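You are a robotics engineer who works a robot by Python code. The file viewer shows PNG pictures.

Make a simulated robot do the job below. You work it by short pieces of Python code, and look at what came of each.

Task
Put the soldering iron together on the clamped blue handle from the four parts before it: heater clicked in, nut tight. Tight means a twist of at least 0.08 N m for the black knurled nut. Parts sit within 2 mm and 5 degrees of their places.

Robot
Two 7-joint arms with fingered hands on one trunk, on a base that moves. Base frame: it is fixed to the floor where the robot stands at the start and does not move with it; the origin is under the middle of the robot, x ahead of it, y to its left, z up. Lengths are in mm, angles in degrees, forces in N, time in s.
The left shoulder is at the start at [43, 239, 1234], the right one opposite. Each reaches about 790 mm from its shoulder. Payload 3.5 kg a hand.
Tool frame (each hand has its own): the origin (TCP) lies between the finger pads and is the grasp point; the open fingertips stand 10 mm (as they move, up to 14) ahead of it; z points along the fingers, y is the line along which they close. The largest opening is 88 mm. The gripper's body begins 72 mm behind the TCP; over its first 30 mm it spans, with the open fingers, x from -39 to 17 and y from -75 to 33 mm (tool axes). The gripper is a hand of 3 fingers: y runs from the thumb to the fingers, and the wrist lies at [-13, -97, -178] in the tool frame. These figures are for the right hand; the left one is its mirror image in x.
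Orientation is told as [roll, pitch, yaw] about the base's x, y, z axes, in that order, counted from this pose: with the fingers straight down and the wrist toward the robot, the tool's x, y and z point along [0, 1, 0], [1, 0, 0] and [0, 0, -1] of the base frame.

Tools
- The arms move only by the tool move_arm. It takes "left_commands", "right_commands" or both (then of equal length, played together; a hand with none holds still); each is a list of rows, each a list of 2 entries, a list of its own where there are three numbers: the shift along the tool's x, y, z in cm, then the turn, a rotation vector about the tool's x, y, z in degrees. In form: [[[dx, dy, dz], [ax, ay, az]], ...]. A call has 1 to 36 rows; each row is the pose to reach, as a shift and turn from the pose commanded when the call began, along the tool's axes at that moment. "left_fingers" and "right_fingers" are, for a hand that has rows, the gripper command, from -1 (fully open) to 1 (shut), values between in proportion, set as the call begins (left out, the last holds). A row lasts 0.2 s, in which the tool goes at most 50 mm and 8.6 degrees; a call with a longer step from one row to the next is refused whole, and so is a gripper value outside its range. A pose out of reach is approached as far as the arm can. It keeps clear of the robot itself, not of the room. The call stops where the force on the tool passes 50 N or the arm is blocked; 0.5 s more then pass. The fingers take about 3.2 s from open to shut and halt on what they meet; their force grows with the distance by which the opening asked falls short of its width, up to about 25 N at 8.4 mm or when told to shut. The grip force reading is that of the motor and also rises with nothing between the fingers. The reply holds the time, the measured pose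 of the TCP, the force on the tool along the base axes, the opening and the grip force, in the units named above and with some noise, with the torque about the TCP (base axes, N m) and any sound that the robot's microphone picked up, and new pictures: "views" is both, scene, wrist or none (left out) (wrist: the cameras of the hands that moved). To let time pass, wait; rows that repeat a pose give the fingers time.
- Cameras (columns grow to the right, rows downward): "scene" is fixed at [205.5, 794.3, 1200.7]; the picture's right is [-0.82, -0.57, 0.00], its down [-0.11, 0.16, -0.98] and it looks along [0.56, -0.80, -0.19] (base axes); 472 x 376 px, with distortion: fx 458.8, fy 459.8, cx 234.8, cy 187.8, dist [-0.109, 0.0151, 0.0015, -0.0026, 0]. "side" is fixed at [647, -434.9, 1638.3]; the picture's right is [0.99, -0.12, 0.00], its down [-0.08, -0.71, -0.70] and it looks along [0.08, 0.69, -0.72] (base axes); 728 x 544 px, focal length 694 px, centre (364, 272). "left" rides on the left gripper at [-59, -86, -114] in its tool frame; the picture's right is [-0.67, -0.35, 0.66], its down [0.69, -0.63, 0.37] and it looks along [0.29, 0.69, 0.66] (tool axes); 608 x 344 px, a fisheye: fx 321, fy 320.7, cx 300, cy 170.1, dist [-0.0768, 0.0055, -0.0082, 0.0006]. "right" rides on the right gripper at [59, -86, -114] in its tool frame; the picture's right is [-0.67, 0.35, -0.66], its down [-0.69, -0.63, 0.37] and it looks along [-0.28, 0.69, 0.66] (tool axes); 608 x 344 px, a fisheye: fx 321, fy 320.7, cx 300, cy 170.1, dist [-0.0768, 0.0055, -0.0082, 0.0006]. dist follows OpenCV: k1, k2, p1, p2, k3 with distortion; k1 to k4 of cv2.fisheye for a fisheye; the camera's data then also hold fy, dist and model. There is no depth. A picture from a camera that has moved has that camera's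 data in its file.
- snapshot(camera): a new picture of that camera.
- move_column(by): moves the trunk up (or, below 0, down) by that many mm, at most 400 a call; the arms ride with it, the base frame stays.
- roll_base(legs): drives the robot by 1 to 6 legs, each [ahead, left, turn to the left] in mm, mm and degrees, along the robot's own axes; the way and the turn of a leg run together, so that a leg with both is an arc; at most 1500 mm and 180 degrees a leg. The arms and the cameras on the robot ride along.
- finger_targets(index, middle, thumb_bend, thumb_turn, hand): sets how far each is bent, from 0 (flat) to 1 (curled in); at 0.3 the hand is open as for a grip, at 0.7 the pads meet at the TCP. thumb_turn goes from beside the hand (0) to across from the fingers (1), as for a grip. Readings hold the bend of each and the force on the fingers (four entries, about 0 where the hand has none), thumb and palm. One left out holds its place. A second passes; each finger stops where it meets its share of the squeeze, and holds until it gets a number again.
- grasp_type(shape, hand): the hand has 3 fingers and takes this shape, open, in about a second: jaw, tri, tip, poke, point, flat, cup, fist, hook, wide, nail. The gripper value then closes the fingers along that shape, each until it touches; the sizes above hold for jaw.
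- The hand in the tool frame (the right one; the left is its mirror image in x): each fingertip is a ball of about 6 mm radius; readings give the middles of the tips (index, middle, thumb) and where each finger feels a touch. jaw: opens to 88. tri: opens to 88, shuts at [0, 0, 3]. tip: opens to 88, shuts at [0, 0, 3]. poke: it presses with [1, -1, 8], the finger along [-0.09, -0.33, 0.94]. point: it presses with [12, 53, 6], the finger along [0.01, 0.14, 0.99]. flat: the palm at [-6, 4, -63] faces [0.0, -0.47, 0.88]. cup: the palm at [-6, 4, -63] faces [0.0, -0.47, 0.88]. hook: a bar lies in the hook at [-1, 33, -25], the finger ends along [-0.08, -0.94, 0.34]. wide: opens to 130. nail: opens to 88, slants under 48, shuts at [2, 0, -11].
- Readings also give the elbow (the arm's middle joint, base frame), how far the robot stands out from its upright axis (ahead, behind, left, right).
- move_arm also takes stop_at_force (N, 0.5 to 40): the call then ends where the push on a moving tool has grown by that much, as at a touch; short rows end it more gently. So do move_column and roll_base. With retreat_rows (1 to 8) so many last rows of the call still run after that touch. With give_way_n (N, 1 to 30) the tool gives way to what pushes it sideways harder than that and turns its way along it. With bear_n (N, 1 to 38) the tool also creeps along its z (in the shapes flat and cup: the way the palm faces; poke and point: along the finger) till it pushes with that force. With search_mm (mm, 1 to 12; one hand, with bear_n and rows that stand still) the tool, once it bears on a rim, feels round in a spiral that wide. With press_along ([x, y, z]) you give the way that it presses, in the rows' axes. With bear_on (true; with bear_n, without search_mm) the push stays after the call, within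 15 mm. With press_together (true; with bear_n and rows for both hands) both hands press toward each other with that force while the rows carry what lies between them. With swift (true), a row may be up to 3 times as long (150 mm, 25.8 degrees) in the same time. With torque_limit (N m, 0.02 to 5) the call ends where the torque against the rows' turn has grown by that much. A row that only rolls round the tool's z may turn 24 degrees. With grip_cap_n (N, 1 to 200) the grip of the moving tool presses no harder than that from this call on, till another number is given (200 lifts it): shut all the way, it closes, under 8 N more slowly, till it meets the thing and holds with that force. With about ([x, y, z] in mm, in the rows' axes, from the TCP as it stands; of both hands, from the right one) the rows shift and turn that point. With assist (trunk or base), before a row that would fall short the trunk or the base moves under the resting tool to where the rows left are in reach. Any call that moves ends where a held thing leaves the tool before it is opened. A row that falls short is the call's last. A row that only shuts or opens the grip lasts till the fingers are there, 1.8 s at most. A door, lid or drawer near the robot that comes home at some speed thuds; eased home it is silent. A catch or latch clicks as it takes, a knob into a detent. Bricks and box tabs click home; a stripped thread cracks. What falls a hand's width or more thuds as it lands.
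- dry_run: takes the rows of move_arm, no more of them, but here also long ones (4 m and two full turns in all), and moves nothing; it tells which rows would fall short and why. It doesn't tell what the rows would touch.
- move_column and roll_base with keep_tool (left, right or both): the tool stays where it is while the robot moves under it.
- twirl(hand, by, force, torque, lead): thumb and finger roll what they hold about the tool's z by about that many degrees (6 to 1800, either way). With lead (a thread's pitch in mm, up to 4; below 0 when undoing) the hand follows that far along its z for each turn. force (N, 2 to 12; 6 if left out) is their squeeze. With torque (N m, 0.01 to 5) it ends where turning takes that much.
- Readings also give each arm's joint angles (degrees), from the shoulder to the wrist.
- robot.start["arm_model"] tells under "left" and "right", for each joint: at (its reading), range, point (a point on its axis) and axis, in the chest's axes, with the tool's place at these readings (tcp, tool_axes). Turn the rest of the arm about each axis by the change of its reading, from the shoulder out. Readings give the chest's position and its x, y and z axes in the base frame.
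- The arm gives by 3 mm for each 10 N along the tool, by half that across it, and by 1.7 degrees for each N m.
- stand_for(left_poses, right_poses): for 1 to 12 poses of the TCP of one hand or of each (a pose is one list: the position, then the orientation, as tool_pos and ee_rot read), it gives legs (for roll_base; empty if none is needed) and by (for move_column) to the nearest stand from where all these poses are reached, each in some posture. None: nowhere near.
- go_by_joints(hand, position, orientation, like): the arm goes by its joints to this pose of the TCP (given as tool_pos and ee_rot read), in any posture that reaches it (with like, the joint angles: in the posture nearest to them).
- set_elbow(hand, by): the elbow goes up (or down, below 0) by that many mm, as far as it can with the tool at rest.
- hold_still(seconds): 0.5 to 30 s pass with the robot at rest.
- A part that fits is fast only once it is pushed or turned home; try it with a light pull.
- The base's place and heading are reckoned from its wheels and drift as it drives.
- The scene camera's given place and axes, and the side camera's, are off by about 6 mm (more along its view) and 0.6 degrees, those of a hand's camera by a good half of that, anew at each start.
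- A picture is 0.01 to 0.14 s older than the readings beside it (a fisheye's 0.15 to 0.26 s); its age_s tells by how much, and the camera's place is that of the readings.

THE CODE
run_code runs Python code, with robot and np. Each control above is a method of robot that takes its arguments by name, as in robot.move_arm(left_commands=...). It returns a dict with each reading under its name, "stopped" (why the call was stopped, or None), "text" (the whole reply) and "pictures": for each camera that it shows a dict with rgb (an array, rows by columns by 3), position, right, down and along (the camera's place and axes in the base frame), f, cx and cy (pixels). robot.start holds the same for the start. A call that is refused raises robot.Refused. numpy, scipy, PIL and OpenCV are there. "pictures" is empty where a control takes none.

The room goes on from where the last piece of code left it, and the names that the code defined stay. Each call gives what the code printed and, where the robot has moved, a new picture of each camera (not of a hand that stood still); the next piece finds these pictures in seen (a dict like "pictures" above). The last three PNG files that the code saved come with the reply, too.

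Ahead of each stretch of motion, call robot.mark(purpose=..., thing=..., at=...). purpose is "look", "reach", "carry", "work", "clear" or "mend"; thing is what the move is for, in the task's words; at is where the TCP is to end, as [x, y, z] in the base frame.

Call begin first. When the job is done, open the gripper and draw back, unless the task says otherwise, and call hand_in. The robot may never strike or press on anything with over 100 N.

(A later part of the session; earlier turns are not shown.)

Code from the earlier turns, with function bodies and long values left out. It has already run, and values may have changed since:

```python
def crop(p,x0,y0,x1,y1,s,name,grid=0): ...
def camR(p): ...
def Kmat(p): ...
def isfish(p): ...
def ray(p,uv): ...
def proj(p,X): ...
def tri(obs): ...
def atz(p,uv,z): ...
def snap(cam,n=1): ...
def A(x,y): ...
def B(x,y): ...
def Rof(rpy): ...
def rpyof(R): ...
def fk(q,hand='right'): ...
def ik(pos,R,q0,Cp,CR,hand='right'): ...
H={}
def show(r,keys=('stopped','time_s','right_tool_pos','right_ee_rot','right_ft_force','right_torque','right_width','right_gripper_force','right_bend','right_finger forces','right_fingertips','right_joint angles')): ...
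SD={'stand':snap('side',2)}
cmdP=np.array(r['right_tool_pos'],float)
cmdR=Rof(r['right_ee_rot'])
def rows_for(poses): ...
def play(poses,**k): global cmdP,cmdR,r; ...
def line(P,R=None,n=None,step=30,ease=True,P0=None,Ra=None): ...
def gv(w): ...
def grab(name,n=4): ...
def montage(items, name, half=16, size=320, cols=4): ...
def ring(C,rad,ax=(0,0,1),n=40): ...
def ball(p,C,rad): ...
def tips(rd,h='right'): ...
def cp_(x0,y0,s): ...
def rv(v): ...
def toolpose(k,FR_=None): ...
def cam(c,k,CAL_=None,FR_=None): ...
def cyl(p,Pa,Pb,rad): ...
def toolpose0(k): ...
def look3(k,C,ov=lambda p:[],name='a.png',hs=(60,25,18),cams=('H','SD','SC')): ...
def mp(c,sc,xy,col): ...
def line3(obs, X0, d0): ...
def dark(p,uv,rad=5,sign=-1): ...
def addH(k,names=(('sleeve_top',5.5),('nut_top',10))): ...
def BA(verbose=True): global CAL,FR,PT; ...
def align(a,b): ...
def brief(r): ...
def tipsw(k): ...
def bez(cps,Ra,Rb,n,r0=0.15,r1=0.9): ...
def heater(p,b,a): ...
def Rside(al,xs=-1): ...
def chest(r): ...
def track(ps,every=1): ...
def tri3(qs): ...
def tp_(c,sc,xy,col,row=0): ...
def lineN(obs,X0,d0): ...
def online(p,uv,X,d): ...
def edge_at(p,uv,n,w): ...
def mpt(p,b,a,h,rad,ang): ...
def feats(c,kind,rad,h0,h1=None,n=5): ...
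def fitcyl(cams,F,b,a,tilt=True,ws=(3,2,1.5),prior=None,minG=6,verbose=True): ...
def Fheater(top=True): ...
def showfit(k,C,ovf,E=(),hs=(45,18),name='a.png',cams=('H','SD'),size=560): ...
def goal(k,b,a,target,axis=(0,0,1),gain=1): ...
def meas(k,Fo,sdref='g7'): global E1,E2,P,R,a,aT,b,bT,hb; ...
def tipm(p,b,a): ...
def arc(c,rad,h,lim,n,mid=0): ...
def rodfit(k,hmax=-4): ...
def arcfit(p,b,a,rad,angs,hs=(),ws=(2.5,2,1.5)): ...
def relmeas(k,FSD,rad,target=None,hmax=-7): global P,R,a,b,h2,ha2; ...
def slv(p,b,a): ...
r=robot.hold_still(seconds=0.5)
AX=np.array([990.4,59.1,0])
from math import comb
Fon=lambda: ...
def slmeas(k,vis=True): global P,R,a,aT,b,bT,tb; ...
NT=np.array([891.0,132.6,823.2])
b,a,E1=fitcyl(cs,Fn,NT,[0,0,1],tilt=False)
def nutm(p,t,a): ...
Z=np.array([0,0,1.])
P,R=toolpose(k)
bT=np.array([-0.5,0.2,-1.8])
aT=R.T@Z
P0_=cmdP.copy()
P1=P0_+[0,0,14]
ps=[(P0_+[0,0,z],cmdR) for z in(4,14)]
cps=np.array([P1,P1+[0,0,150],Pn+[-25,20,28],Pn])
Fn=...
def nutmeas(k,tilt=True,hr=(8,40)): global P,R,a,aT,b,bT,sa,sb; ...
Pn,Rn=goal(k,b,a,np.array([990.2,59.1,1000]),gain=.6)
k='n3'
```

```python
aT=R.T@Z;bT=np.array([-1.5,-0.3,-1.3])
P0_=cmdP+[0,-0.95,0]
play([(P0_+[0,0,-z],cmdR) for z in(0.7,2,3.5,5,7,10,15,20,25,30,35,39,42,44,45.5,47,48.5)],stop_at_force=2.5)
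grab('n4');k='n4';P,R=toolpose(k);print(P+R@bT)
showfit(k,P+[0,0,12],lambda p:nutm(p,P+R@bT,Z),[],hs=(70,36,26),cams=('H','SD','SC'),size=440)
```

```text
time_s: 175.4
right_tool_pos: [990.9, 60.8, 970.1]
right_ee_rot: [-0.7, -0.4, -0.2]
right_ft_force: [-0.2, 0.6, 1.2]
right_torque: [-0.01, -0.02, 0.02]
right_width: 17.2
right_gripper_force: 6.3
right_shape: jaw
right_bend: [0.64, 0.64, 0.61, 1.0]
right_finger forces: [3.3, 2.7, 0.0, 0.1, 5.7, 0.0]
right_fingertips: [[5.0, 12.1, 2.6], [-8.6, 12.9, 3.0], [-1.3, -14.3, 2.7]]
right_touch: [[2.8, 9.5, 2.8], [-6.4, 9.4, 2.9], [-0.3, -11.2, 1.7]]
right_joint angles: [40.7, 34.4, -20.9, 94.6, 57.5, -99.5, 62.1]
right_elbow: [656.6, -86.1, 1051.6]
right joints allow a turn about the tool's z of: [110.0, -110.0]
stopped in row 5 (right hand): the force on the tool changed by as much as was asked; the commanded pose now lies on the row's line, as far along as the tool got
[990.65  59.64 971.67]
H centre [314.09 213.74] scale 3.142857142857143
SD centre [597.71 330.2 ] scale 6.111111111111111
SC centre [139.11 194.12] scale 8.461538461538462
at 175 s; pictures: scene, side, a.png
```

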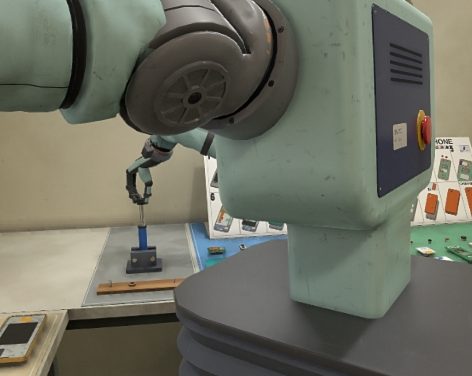

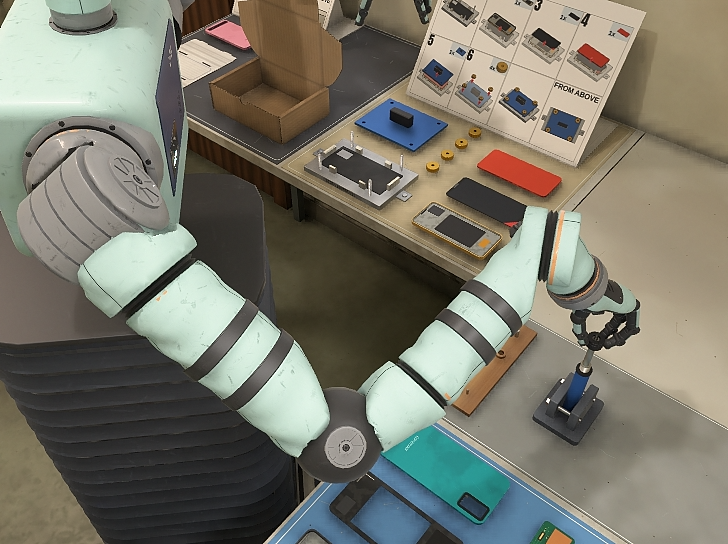

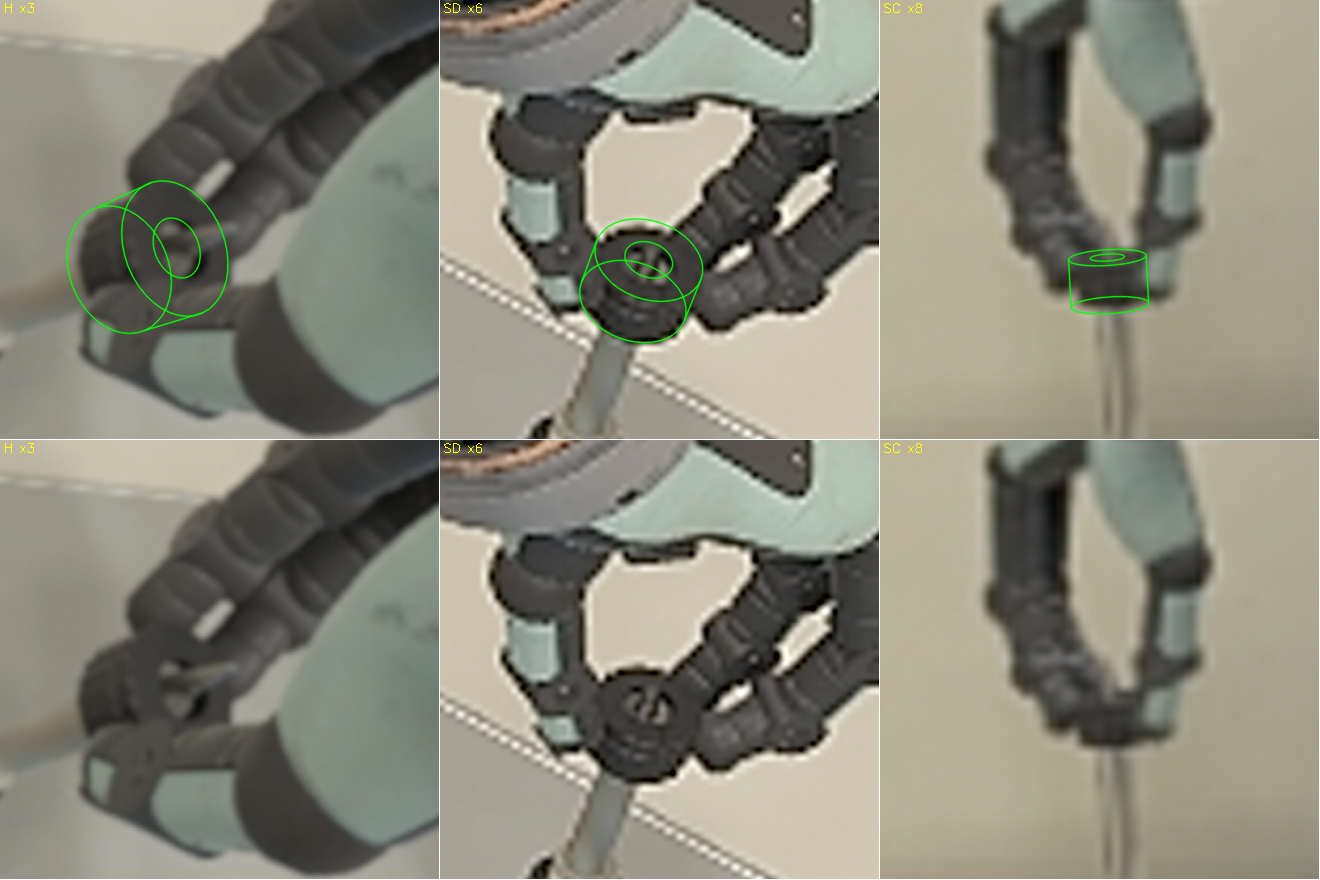

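```python
def boost(p,g=2.2): q=dict(p);q['rgb']=np.clip(p['rgb'].astype(float)*g,0,255).astype(np.uint8);return q
T=P+R@bT;it=[]
for c,hf in(('H',22),('SD',11)):
    p=cam(c,k);it.append((boost(p),proj(p,T),c,[proj(p,ring(T,4.6)),proj(p,[T+Z*s for s in range(-30,21,5)])],hf));print(proj(p,T))
it+=[(a_,b_,c_,[],e_) for a_,b_,c_,d_,e_ in it]
it.insert(2,(SD['n1'],it[1][1],'before',it[1][3],11));it.append((boost(H['n2']),it[0][1],'n2',it[0][3],22))
montage(it,'a.png',size=440,cols=3)
```

```text
[300.29 222.43]
[595.79 336.63]
at 175 s; pictures: a.png
```

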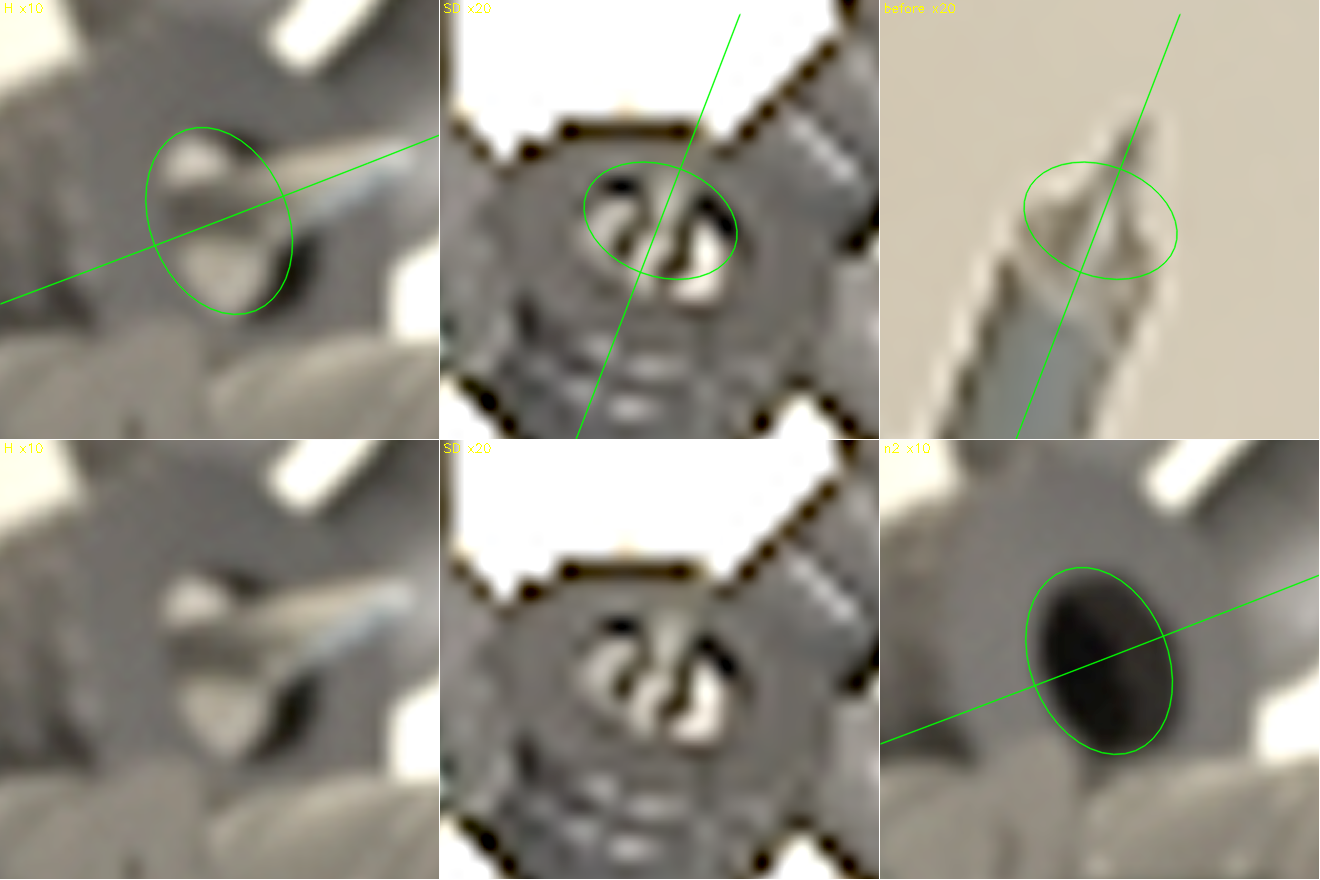

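```python
P0_=cmdP+[0,0.5,0]
play([(P0_+[0,0,-z],cmdR) for z in(-0.2,0.3,1.2,2.5,4,7,12,17,22,27,32,36,39,41,42.5,44,45.5)],stop_at_force=2.5)
grab('n5');k='n5';P,R=toolpose(k);print(P+R@bT)
showfit(k,P+[0,0,12],lambda p:nutm(p,P+R@bT,Z),[],hs=(70,36,26),cams=('H','SD','SC'),size=440)
```

```text
time_s: 179.4
right_tool_pos: [990.3, 60.0, 927.7]
right_ee_rot: [-0.7, -0.4, -0.2]
right_ft_force: [0.3, 0.3, 1.1]
right_torque: [0.02, 0.03, 0.04]
right_width: 14.9
right_gripper_force: 5.8
right_shape: jaw
right_bend: [0.64, 0.64, 0.63, 1.0]
right_finger forces: [3.7, 2.7, 0.0, 0.0, 5.6, 0.0]
right_fingertips: [[5.0, 12.1, 2.6], [-8.6, 12.9, 3.0], [0.1, -15.1, 3.1]]
right_touch: [[3.0, 8.9, 2.4], [-6.5, 9.1, 2.6], [-0.1, -11.4, 3.0]]
right_joint angles: [37.8, 33.2, -23.0, 91.5, 51.8, -91.6, 59.0]
right_elbow: [642.6, -81.9, 1035.8]
right joints allow a turn about the tool's z of: [110.0, -110.0]
stopped in row 17 (right hand): the force on the tool changed by as much as was asked; the commanded pose now lies on the row's line, as far along as the tool got
[990.35  58.77 929.4 ]
H centre [314.09 213.73] scale 3.142857142857143
SD centre [589.61 351.84] scale 6.111111111111111
SC centre [140.47 211.68] scale 8.461538461538462
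at 179 s; pictures: scene, right, side, a.png
```

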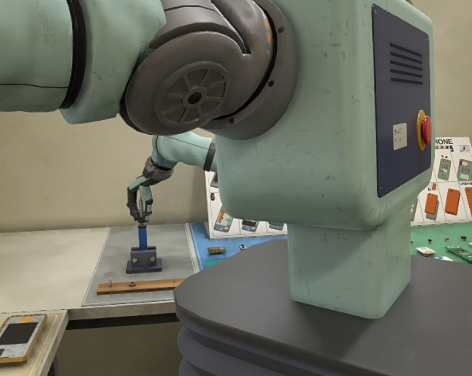

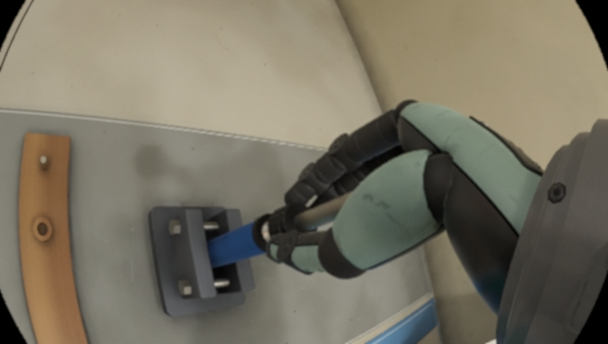

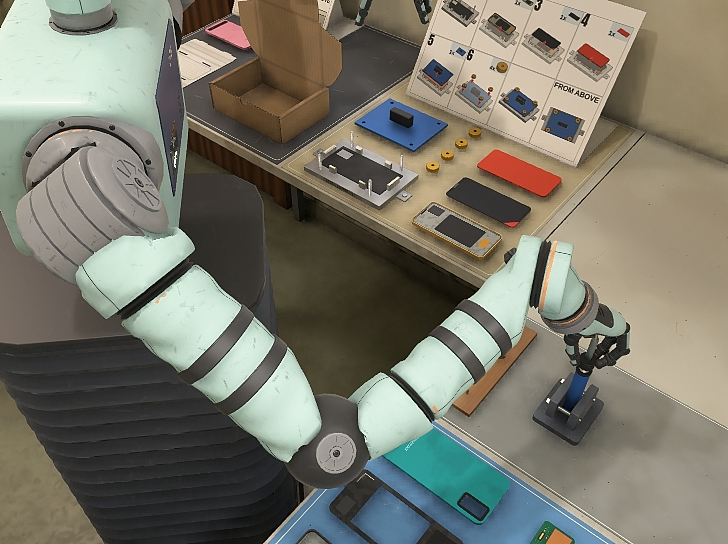

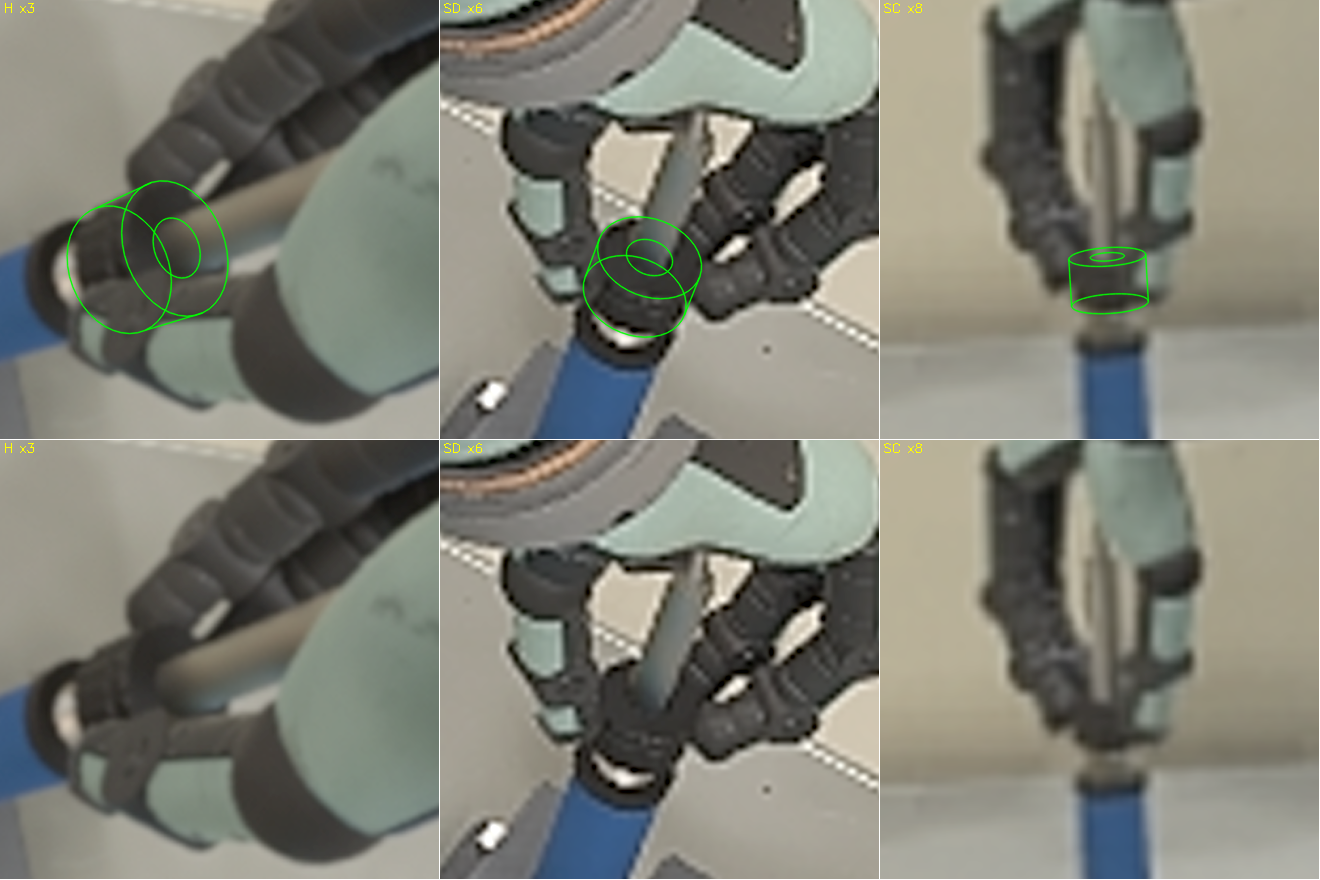

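```python
robot.mark(purpose="work",thing="nut",at=[990,59,926])
C0=np.array([990.5,59.2,927.5])
def yawrows(y0,y1,P0,P1=None,mx=20):
    P1=P0 if P1 is None else P1
    n=int(np.ceil(abs(y1-y0)/mx))+1;w=np.ones(n);w[0]=w[-1]=.5;s=np.cumsum(w)/w.sum()
    return [(P0+(P1-P0)*t,Rof([0,0,y0+(y1-y0)*t])) for t in s]
print(robot.dry_run(right_commands=rows_for([(C0,Rof([0,0,y])) for y in(0,40,80,40,0,-40,-70,-100)]))['text'])
play([(cmdP,cmdR)]*2+[(C0,Rof([0,0,0]))]*2,right_fingers=gv(28))
grab('n6');k='n6';P,R=toolpose(k);print(P)
showfit(k,AX+[0,0,922],lambda p:cyl(p,AX+[0,0,928],AX+[0,0,915],10.3),[],hs=(50,22,16),cams=('H','SD','SC'),size=440)
```

```text
every row is in reach
right fingertips at the last pose, as now bent (base frame): [[993.0, 47.0, 925.0], [979.0, 49.0, 925.0], [993.0, 75.0, 925.0]]
time_s: 181.3
right_tool_pos: [990.6, 59.3, 926.1]
right_ee_rot: [0.2, 0.4, -0.3]
right_ft_force: [0.2, 0.0, -0.6]
right_torque: [-0.02, 0.02, -0.01]
right_width: 25.5
right_gripper_force: 0.0
right_shape: jaw
right_bend: [0.58, 0.57, 0.59, 1.0]
right_finger forces: [0.0, 0.1, 0.0, 0.0, 0.0, 0.0]
right_fingertips: [[5.1, 18.9, 4.2], [-9.2, 19.6, 3.2], [0.3, -20.4, 3.2]]
right_joint angles: [37.8, 33.3, -22.7, 91.0, 52.9, -91.4, 58.7]
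right_elbow: [648.3, -83.2, 1036.8]
right joints allow a turn about the tool's z of: [110.0, -100.0]
[989.62  60.01 926.78]
H centre [292.14 223.22] scale 4.4
SD centre [586.42 361.15] scale 10.0
SC centre [141.34 219.04] scale 13.75
at 181 s; pictures: scene, right, side, a.png
```

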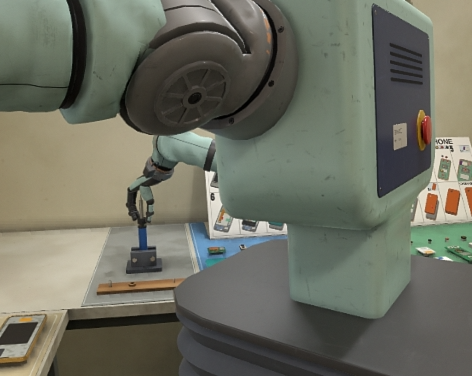

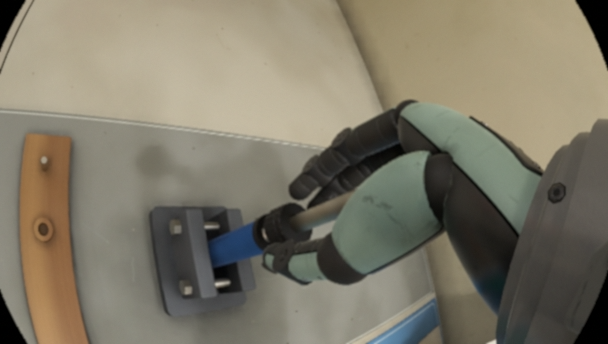

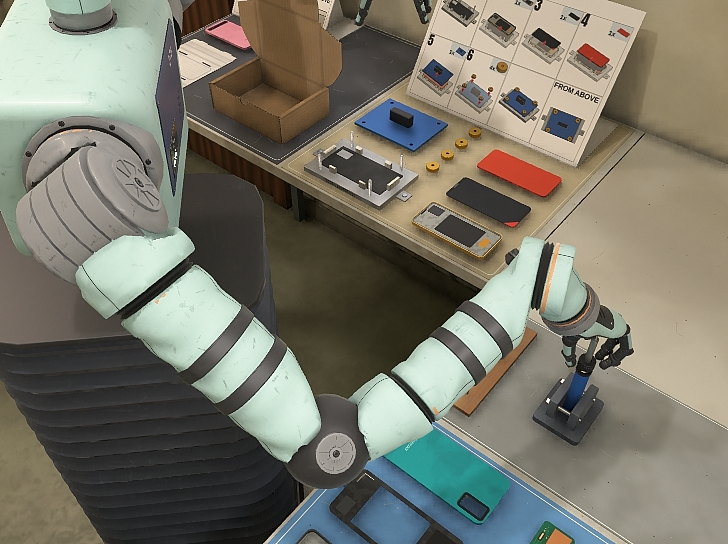

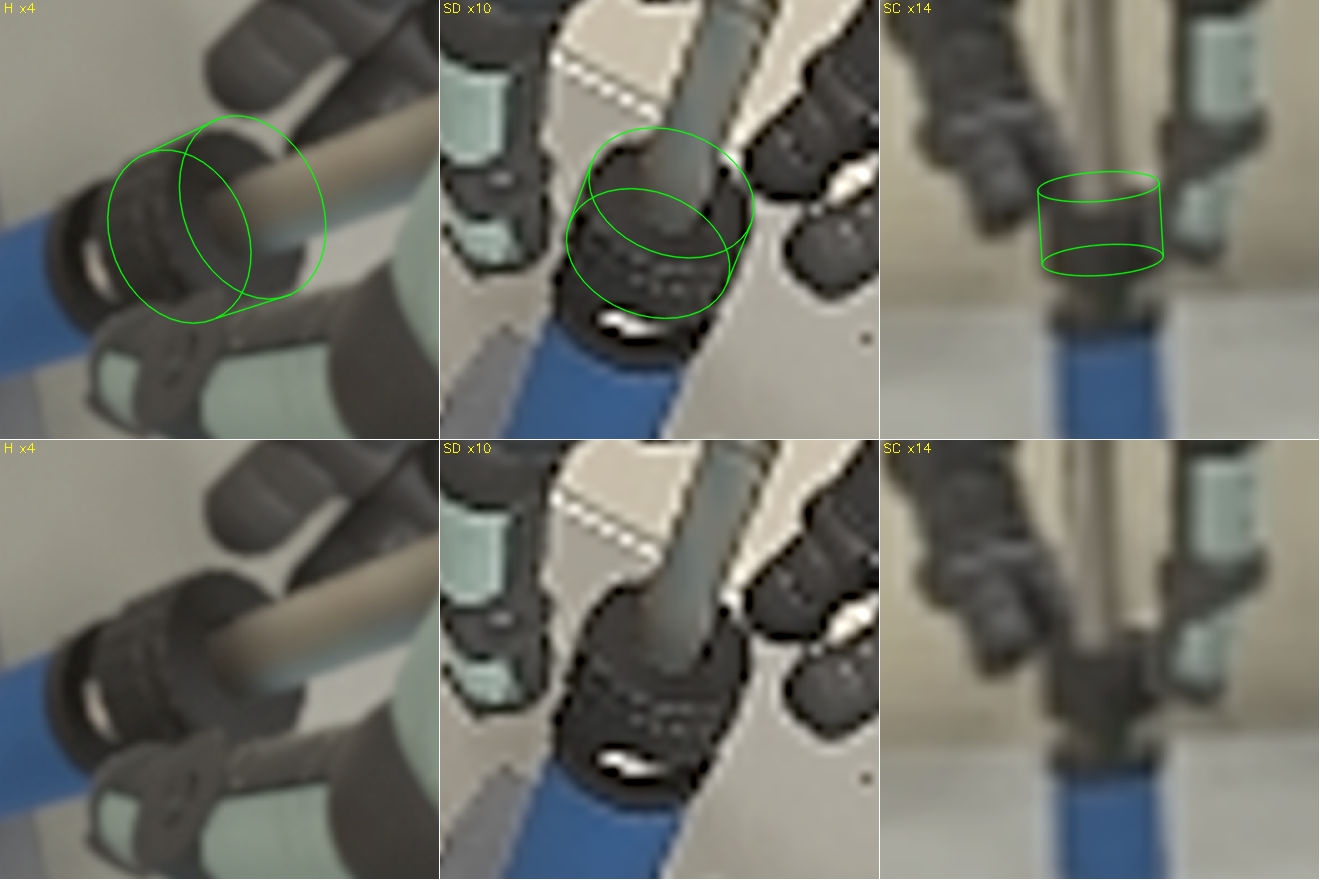

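```python
def short(r):
    print({k[6:]:r.get(k) for k in('right_tool_pos','right_ee_rot','right_ft_force','right_torque','right_width','right_finger forces')},[l for l in r['text'].split('\n') if not l.startswith(('left_','trunk','robot x','stands','chest','right_','time_s'))])
_show=show;show=short
C1=np.array([990.5,59.2,926.0])
play(yawrows(0,75,cmdP,C1))
play([(cmdP,cmdR)]*5,right_fingers=1,grip_cap_n=8);brief(r)
grab('w0',2)
Pc=cmdP.copy()
play(yawrows(75,-90,cmdP,mx=14),bear_n=2,torque_limit=0.12);brief(r)
grab('w1',3)
def nutview(ks,name='a.png'):
    it=[]
    for k in ks:
        for c,hf in(('H',50),('SD',22),('SC',16)):
            p=cam(c,k);it.append((p,proj(p,AX+[0,0,920]),k+c,[],hf))
    montage(it,name,size=440,cols=3)
nutview(['w0','w1'])
```

```text
{'tool_pos': [990.8, 59.4, 926.0], 'ee_rot': [0.2, -0.3, 75.2], 'ft_force': [0.2, 0.5, -0.2], 'torque': [0.03, -0.01, 0.0], 'width': 25.5, 'finger forces': [0.0, 0.0, 0.0, 0.0, 0.0, 0.0]} ["right joints allow a turn about the tool's z of: [190.0, -30.0]"]
{'tool_pos': [990.1, 59.9, 926.2], 'ee_rot': [0.1, -0.1, 75.0], 'ft_force': [-1.5, -0.8, 0.5], 'torque': [-0.04, 0.02, 0.02], 'width': 12.6, 'finger forces': [6.0, 2.7, 0.1, 0.1, 9.5, 0.0]} ["right joints allow a turn about the tool's z of: [190.0, -30.0]"]
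right_tool_pos: [990.1, 59.9, 926.2]
right_ee_rot: [0.1, -0.1, 75.0]
right_ft_force: [-1.5, -0.8, 0.5]
right_mean force: [-0.61, -0.34, 0.12]
right_torque: [-0.04, 0.02, 0.02]
right_width: 12.6
right_gripper_force: 7.4
right_shape: jaw
right_bend: [0.63, 0.64, 0.65, 1.0]
right_finger forces: [6.0, 2.7, 0.1, 0.1, 9.5, 0.0]
right_fingertips: [[5.0, 13.0, 2.8], [-9.1, 12.9, 3.2], [-0.9, -13.3, 3.1]]
right_touch: [[4.0, 10.4, 3.9], [-7.3, 8.9, 3.7], [-0.2, -10.1, 2.9]]
{'tool_pos': [991.7, 59.6, 925.4], 'ee_rot': [0.0, -0.1, -90.0], 'ft_force': [5.3, 0.8, 2.0], 'torque': [-0.01, -0.01, 0.02], 'width': 13.6, 'finger forces': [8.7, 1.9, 0.0, 0.0, 9.5, 0.1]} ["right joints allow a turn about the tool's z of: [20.0, -190.0]"]
right_tool_pos: [991.7, 59.6, 925.4]
right_ee_rot: [0.0, -0.1, -90.0]
right_ft_force: [5.3, 0.8, 2.0]
right_torque: [-0.01, -0.01, 0.02]
right_width: 13.6
right_gripper_force: 8.4
right_shape: jaw
right_bend: [0.63, 0.64, 0.65, 1.0]
right_finger forces: [8.7, 1.9, 0.0, 0.0, 9.5, 0.1]
right_fingertips: [[6.5, 14.3, 3.8], [-9.1, 12.9, 3.2], [-0.9, -13.3, 3.1]]
right_touch: [[3.5, 11.2, 3.3], [-7.0, 8.7, 2.8], [-0.1, -9.9, 3.4]]
at 188 s; pictures: scene, right, side, a.png
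```

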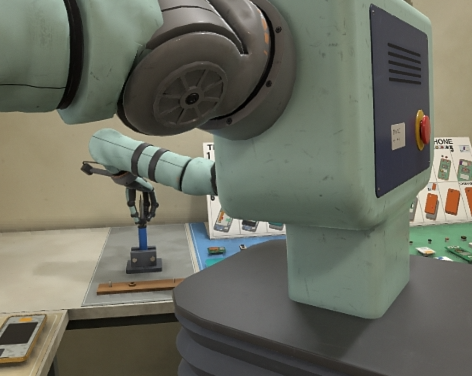

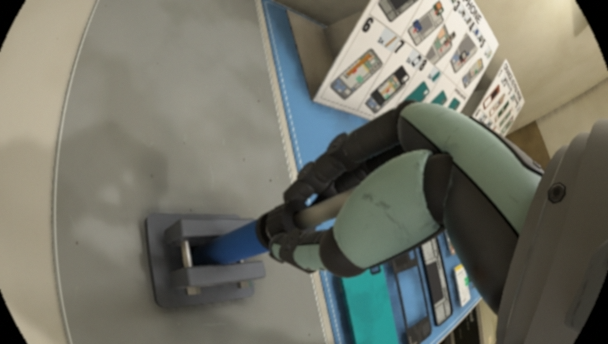

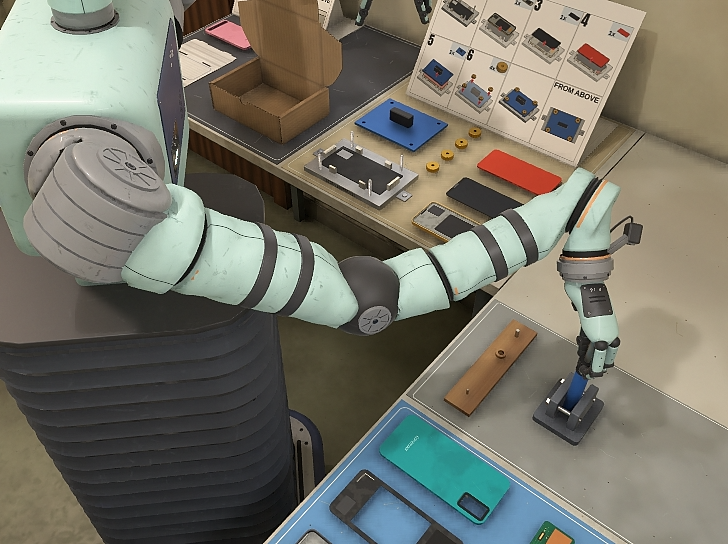

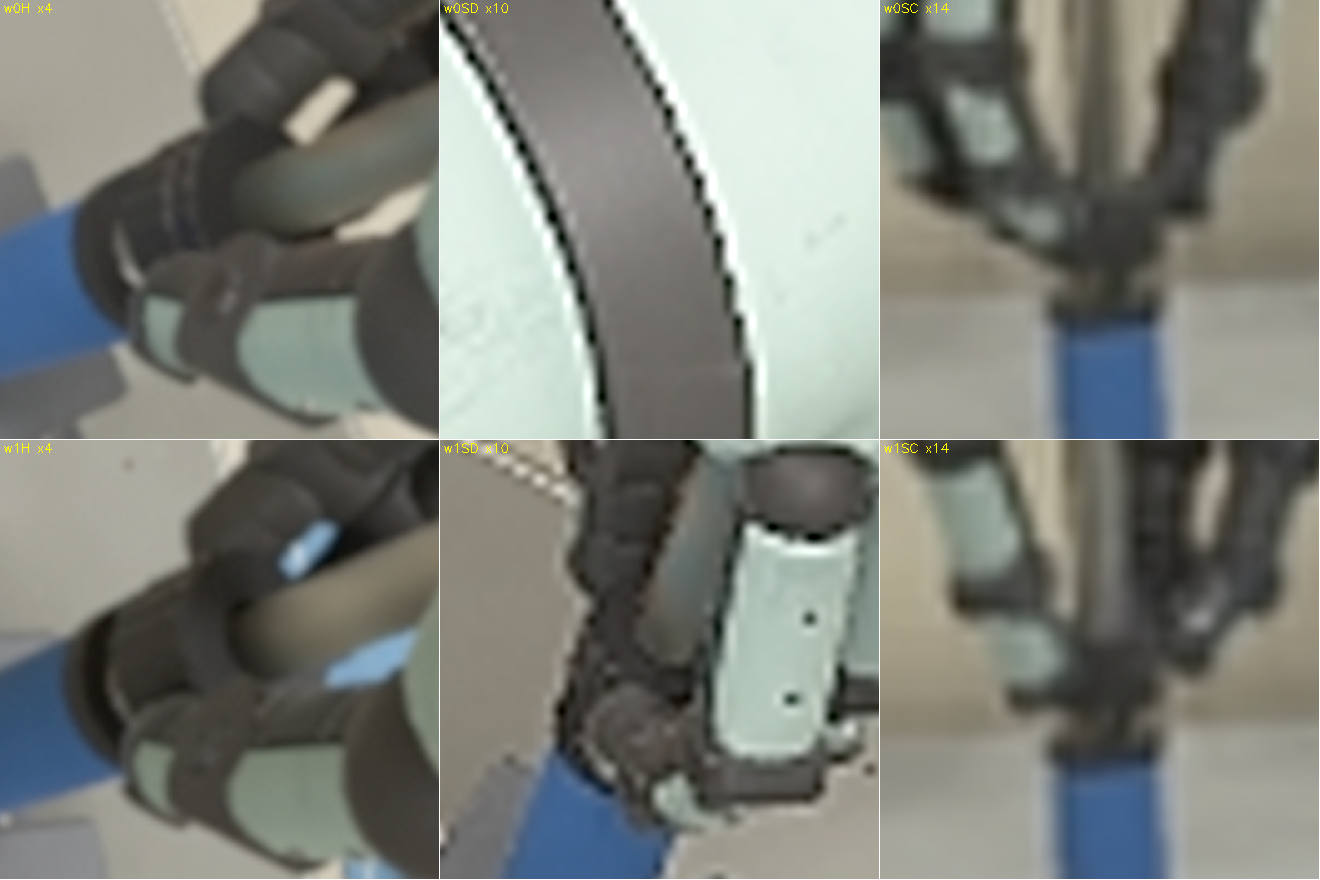

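```python
def stroke(z,name,y0=75,y1=-90):
    yc=rpyof(cmdR)[2];C=np.array([990.3,59.1,z])
    play([(cmdP,cmdR)]*3+yawrows(yc,y0,cmdP,C),right_fingers=gv(27))
    if r['stopped']: return False
    play([(cmdP,cmdR)]*4,right_fingers=1,grip_cap_n=8);z0=r['right_tool_pos'][2]
    grab(name,2)
    play(yawrows(y0,y1,cmdP,cmdP+[1.2,0.2,-0.4],mx=14),bear_n=1.5,torque_limit=0.12)
    print('   dz',round(r['right_tool_pos'][2]-z0,2),r.get('right_touch'))
    return not r['stopped']
ok=stroke(925.2,'w2') and stroke(924.4,'w3')
grab('w4',3)
nutview([q for q in('w2','w3','w4') if q in H])
```

```text
{'tool_pos': [989.5, 59.8, 924.0], 'ee_rot': [0.1, -0.3, 75.0], 'ft_force': [-1.5, 0.5, 0.7], 'torque': [-0.03, 0.0, 0.0], 'width': 26.3, 'finger forces': [0.1, 0.1, 0.0, 0.0, 0.0, 0.0]} ["right joints allow a turn about the tool's z of: [190.0, -30.0]"]
{'tool_pos': [989.0, 58.7, 923.7], 'ee_rot': [0.1, -0.2, 74.9], 'ft_force': [-0.6, 0.6, -0.1], 'torque': [0.0, 0.02, 0.02], 'width': 14.8, 'finger forces': [4.9, 3.5, 0.0, 0.1, 7.1, 0.0]} ["right joints allow a turn about the tool's z of: [190.0, -30.0]"]
{'tool_pos': [992.0, 59.1, 923.0], 'ee_rot': [-0.2, -0.2, -90.4], 'ft_force': [5.2, 1.8, 0.2], 'torque': [0.0, -0.02, 0.02], 'width': 15.3, 'finger forces': [5.3, 2.2, 0.0, 0.1, 8.3, 0.1]} ["right joints allow a turn about the tool's z of: [20.0, -190.0]"]
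   dz -0.7 [[4.5, 10.1, 2.9], [-7.0, 8.6, 2.9], [0.2, -10.2, 2.9]]
{'tool_pos': [987.7, 59.4, 921.4], 'ee_rot': [0.0, -0.5, 75.3], 'ft_force': [-0.1, 0.3, -0.3], 'torque': [0.0, 0.0, 0.01], 'width': 26.2, 'finger forces': [0.0, 0.0, 0.0, 0.0, 0.0, 0.0]} ["right joints allow a turn about the tool's z of: [190.0, -30.0]"]
{'tool_pos': [989.8, 59.6, 922.0], 'ee_rot': [-0.1, -0.5, 75.1], 'ft_force': [-0.9, -0.6, -0.4], 'torque': [0.05, -0.01, 0.01], 'width': 14.8, 'finger forces': [3.0, 2.9, 0.1, 0.1, 5.7, 0.0]} ["right joints allow a turn about the tool's z of: [190.0, -30.0]"]
{'tool_pos': [991.2, 60.6, 920.7], 'ee_rot': [0.4, 0.3, -90.1], 'ft_force': [6.9, 1.4, 2.1], 'torque': [-0.04, -0.02, 0.04], 'width': 14.0, 'finger forces': [5.1, 3.1, 0.0, 0.0, 8.8, 0.0]} ["right joints allow a turn about the tool's z of: [20.0, -190.0]"]
   dz -1.3 [[2.8, 11.0, 3.3], [-8.4, 9.0, 3.0], [-0.1, -10.1, 3.2]]
at 206 s; pictures: scene, right, side, a.png
```

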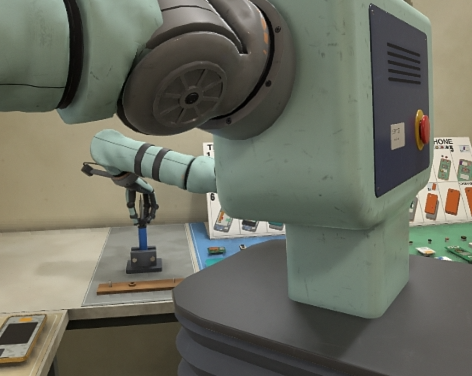

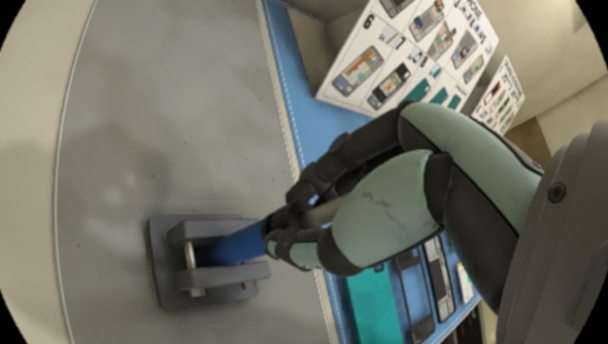

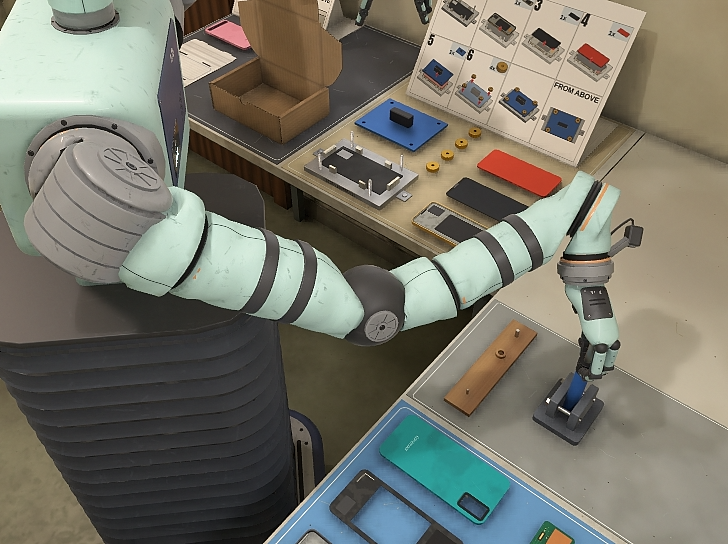

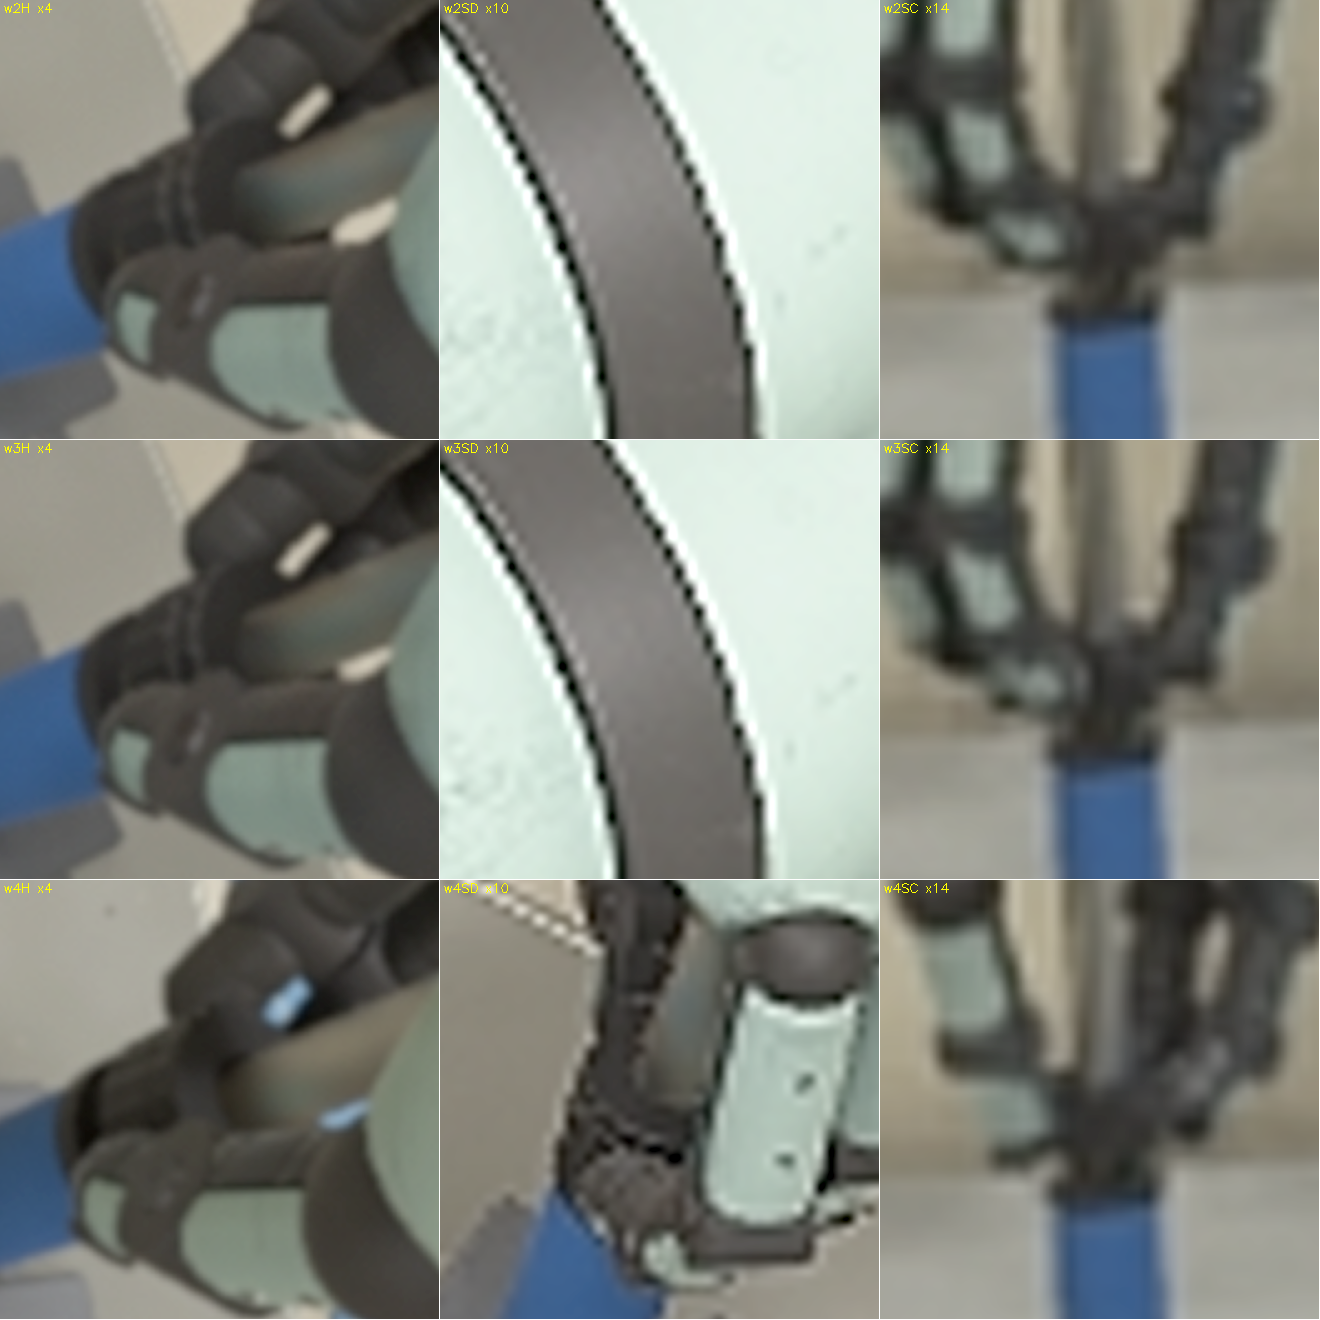

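```python
print(cmdP, rpyof(cmdR))
print(r['text'])
```

```text
[991.2  60.6 920.7] [  0.4   0.3 -90.1]
time_s: 206.2
left_tool_pos: [804.5, 558.6, 1151.5]
left_ee_rot: [-0.1, 0.2, 0.0]
left_ft_force: [-0.1, 0.1, 0.1]
left_torque: [-0.02, 0.0, -0.01]
left_width: 87.7
left_gripper_force: 0.1
left_shape: jaw
left_bend: [0.3, 0.3, 0.3, 0.97]
left_finger forces: [0.1, 0.0, 0.2, 0.0, 0.1, 0.0]
left_fingertips: [[-5.5, 49.3, 2.2], [9.5, 50.1, 3.7], [-1.2, -50.0, 0.8]]
left_joint angles: [46.9, 85.5, -17.8, 137.7, 108.7, -106.6, 96.1]
left_elbow: [566.4, 807.5, 1252.4]
right_tool_pos: [991.2, 60.6, 920.7]
right_ee_rot: [0.4, 0.3, -90.1]
right_ft_force: [6.9, 1.4, 2.1]
right_torque: [-0.04, -0.02, 0.04]
right_width: 14.0
right_gripper_force: 7.8
right_shape: jaw
right_bend: [0.64, 0.64, 0.64, 1.0]
right_finger forces: [5.1, 3.1, 0.0, 0.0, 8.8, 0.0]
right_fingertips: [[4.9, 13.0, 2.7], [-8.7, 13.0, 2.8], [1.9, -13.6, 2.7]]
right_touch: [[2.8, 11.0, 3.3], [-8.4, 9.0, 3.0], [-0.1, -10.1, 3.2]]
right_joint angles: [53.6, 4.8, -6.2, 58.1, 35.6, -147.1, 155.9]
right_elbow: [700.8, 71.2, 1056.3]
right joints allow a turn about the tool's z of: [20.0, -190.0]
trunk travel left (down, up): [-306.0, 149.0]
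robot x, y, heading: [415.8, 287.5, -0.0]
stands out: [653.0, 235.0, 589.0, 302.0]
chest position: [408.5, 291.0, 1230.9]
chest axes: [[0.998, -0.0005, -0.0636], [0.0005, 1.0, -0.0012], [0.0636, 0.0012, 0.998]]
at 206 s; pictures: none, as the robot has not moved
```

```python
grab('q0',4)
print(sorted(H.keys()))
nutview(['n6','q0'])
```

```text
['f0', 'f1', 'f2', 'f3', 'f4', 'f5', 'f6', 'f7', 'f8', 'f9', 'g0', 'g1', 'g2', 'g3', 'g4', 'g5', 'g6', 'g7', 'h0', 'h1', 'h10', 'h11', 'h2', 'h3', 'h4', 'h5', 'h6', 'h7', 'h8', 'h9', 'i0', 'i1', 'i2', 'i3', 'i4', 'i5', 'j0', 'n0', 'n1', 'n2', 'n3', 'n4', 'n5', 'n6', 'q0', 's0', 's1', 's2', 's3', 's4', 's5', 's6', 'stand', 'start', 't0', 't1', 't2', 't3', 't4', 't5', 't6', 't7', 't8', 't9', 'w0', 'w1', 'w2', 'w3', 'w4']
at 206 s; pictures: a.png
```

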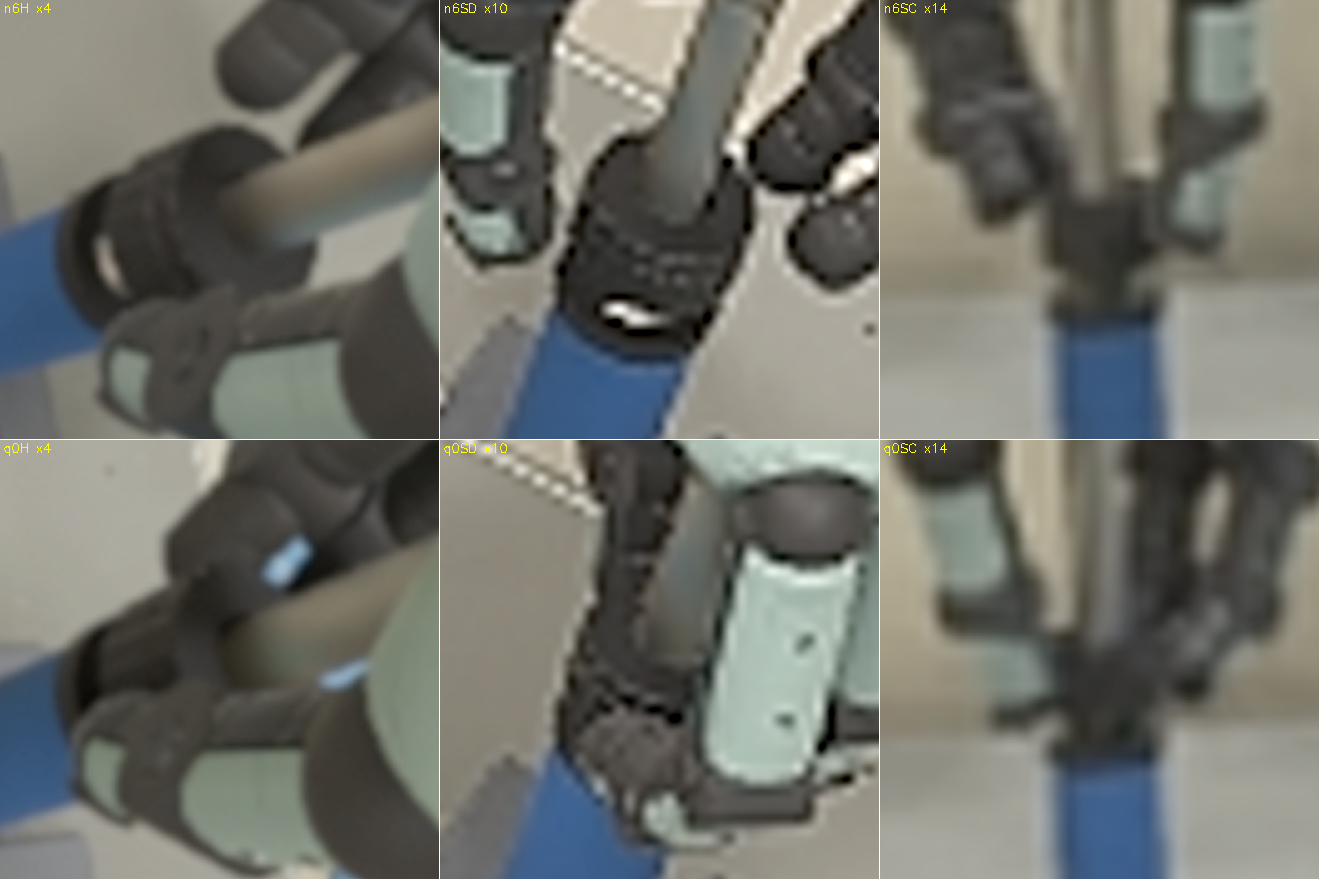

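```python
A0=np.array([990.5,59.5,0.])
def nutpose(y,z):
    R=Rof([0,0,y]);return (A0+[0,0,z]+R@np.array([1.9,-0.5,0]),R)
def arc(y0,y1,z0,z1,mx,off0=np.zeros(3)):
    n=int(np.ceil(abs(y1-y0)/mx))+1;w=np.ones(n);w[0]=w[-1]=.5;s=np.cumsum(w)/w.sum()
    out=[]
    for t in s:
        P,R=nutpose(y0+(y1-y0)*t,z0+(z1-z0)*t);out.append((P+off0*(1-t),R))
    return out
robot.mark(purpose="work",thing="nut",at=[990.5,59.5,922.5])
# the real command lies where the tool would be without the load
cmdP=cmdP-np.array([1.0,0.2,0.6]);cmdR=Rof([0,0,-90])
z=922.8
rows=[(cmdP,cmdR)]*3+arc(-90,85,cmdP[2],z,20,cmdP-nutpose(-90,cmdP[2])[0])
print(robot.dry_run(right_commands=rows_for(rows))['text'][:400])
play(rows,right_fingers=gv(27))
print('want',cmdP)
grab('q1',3)
```

```text
every row is in reach
right fingertips at the last pose, as now bent (base frame): [[984.0, 72.0, 919.0], [998.0, 71.0, 919.0], [985.0, 45.0, 919.0]]
{'tool_pos': [988.3, 58.2, 923.5], 'ee_rot': [0.0, -0.6, 85.3], 'ft_force': [0.0, 1.0, 0.6], 'torque': [0.02, 0.0, 0.01], 'width': 27.6, 'finger forces': [0.1, 0.0, 0.0, 0.0, 0.0, 0.0]} ["right joints allow a turn about the tool's z of: [200.0, -20.0]"]
want [988.56  59.17 922.8 ]
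at 211 s; pictures: scene, right, side
```

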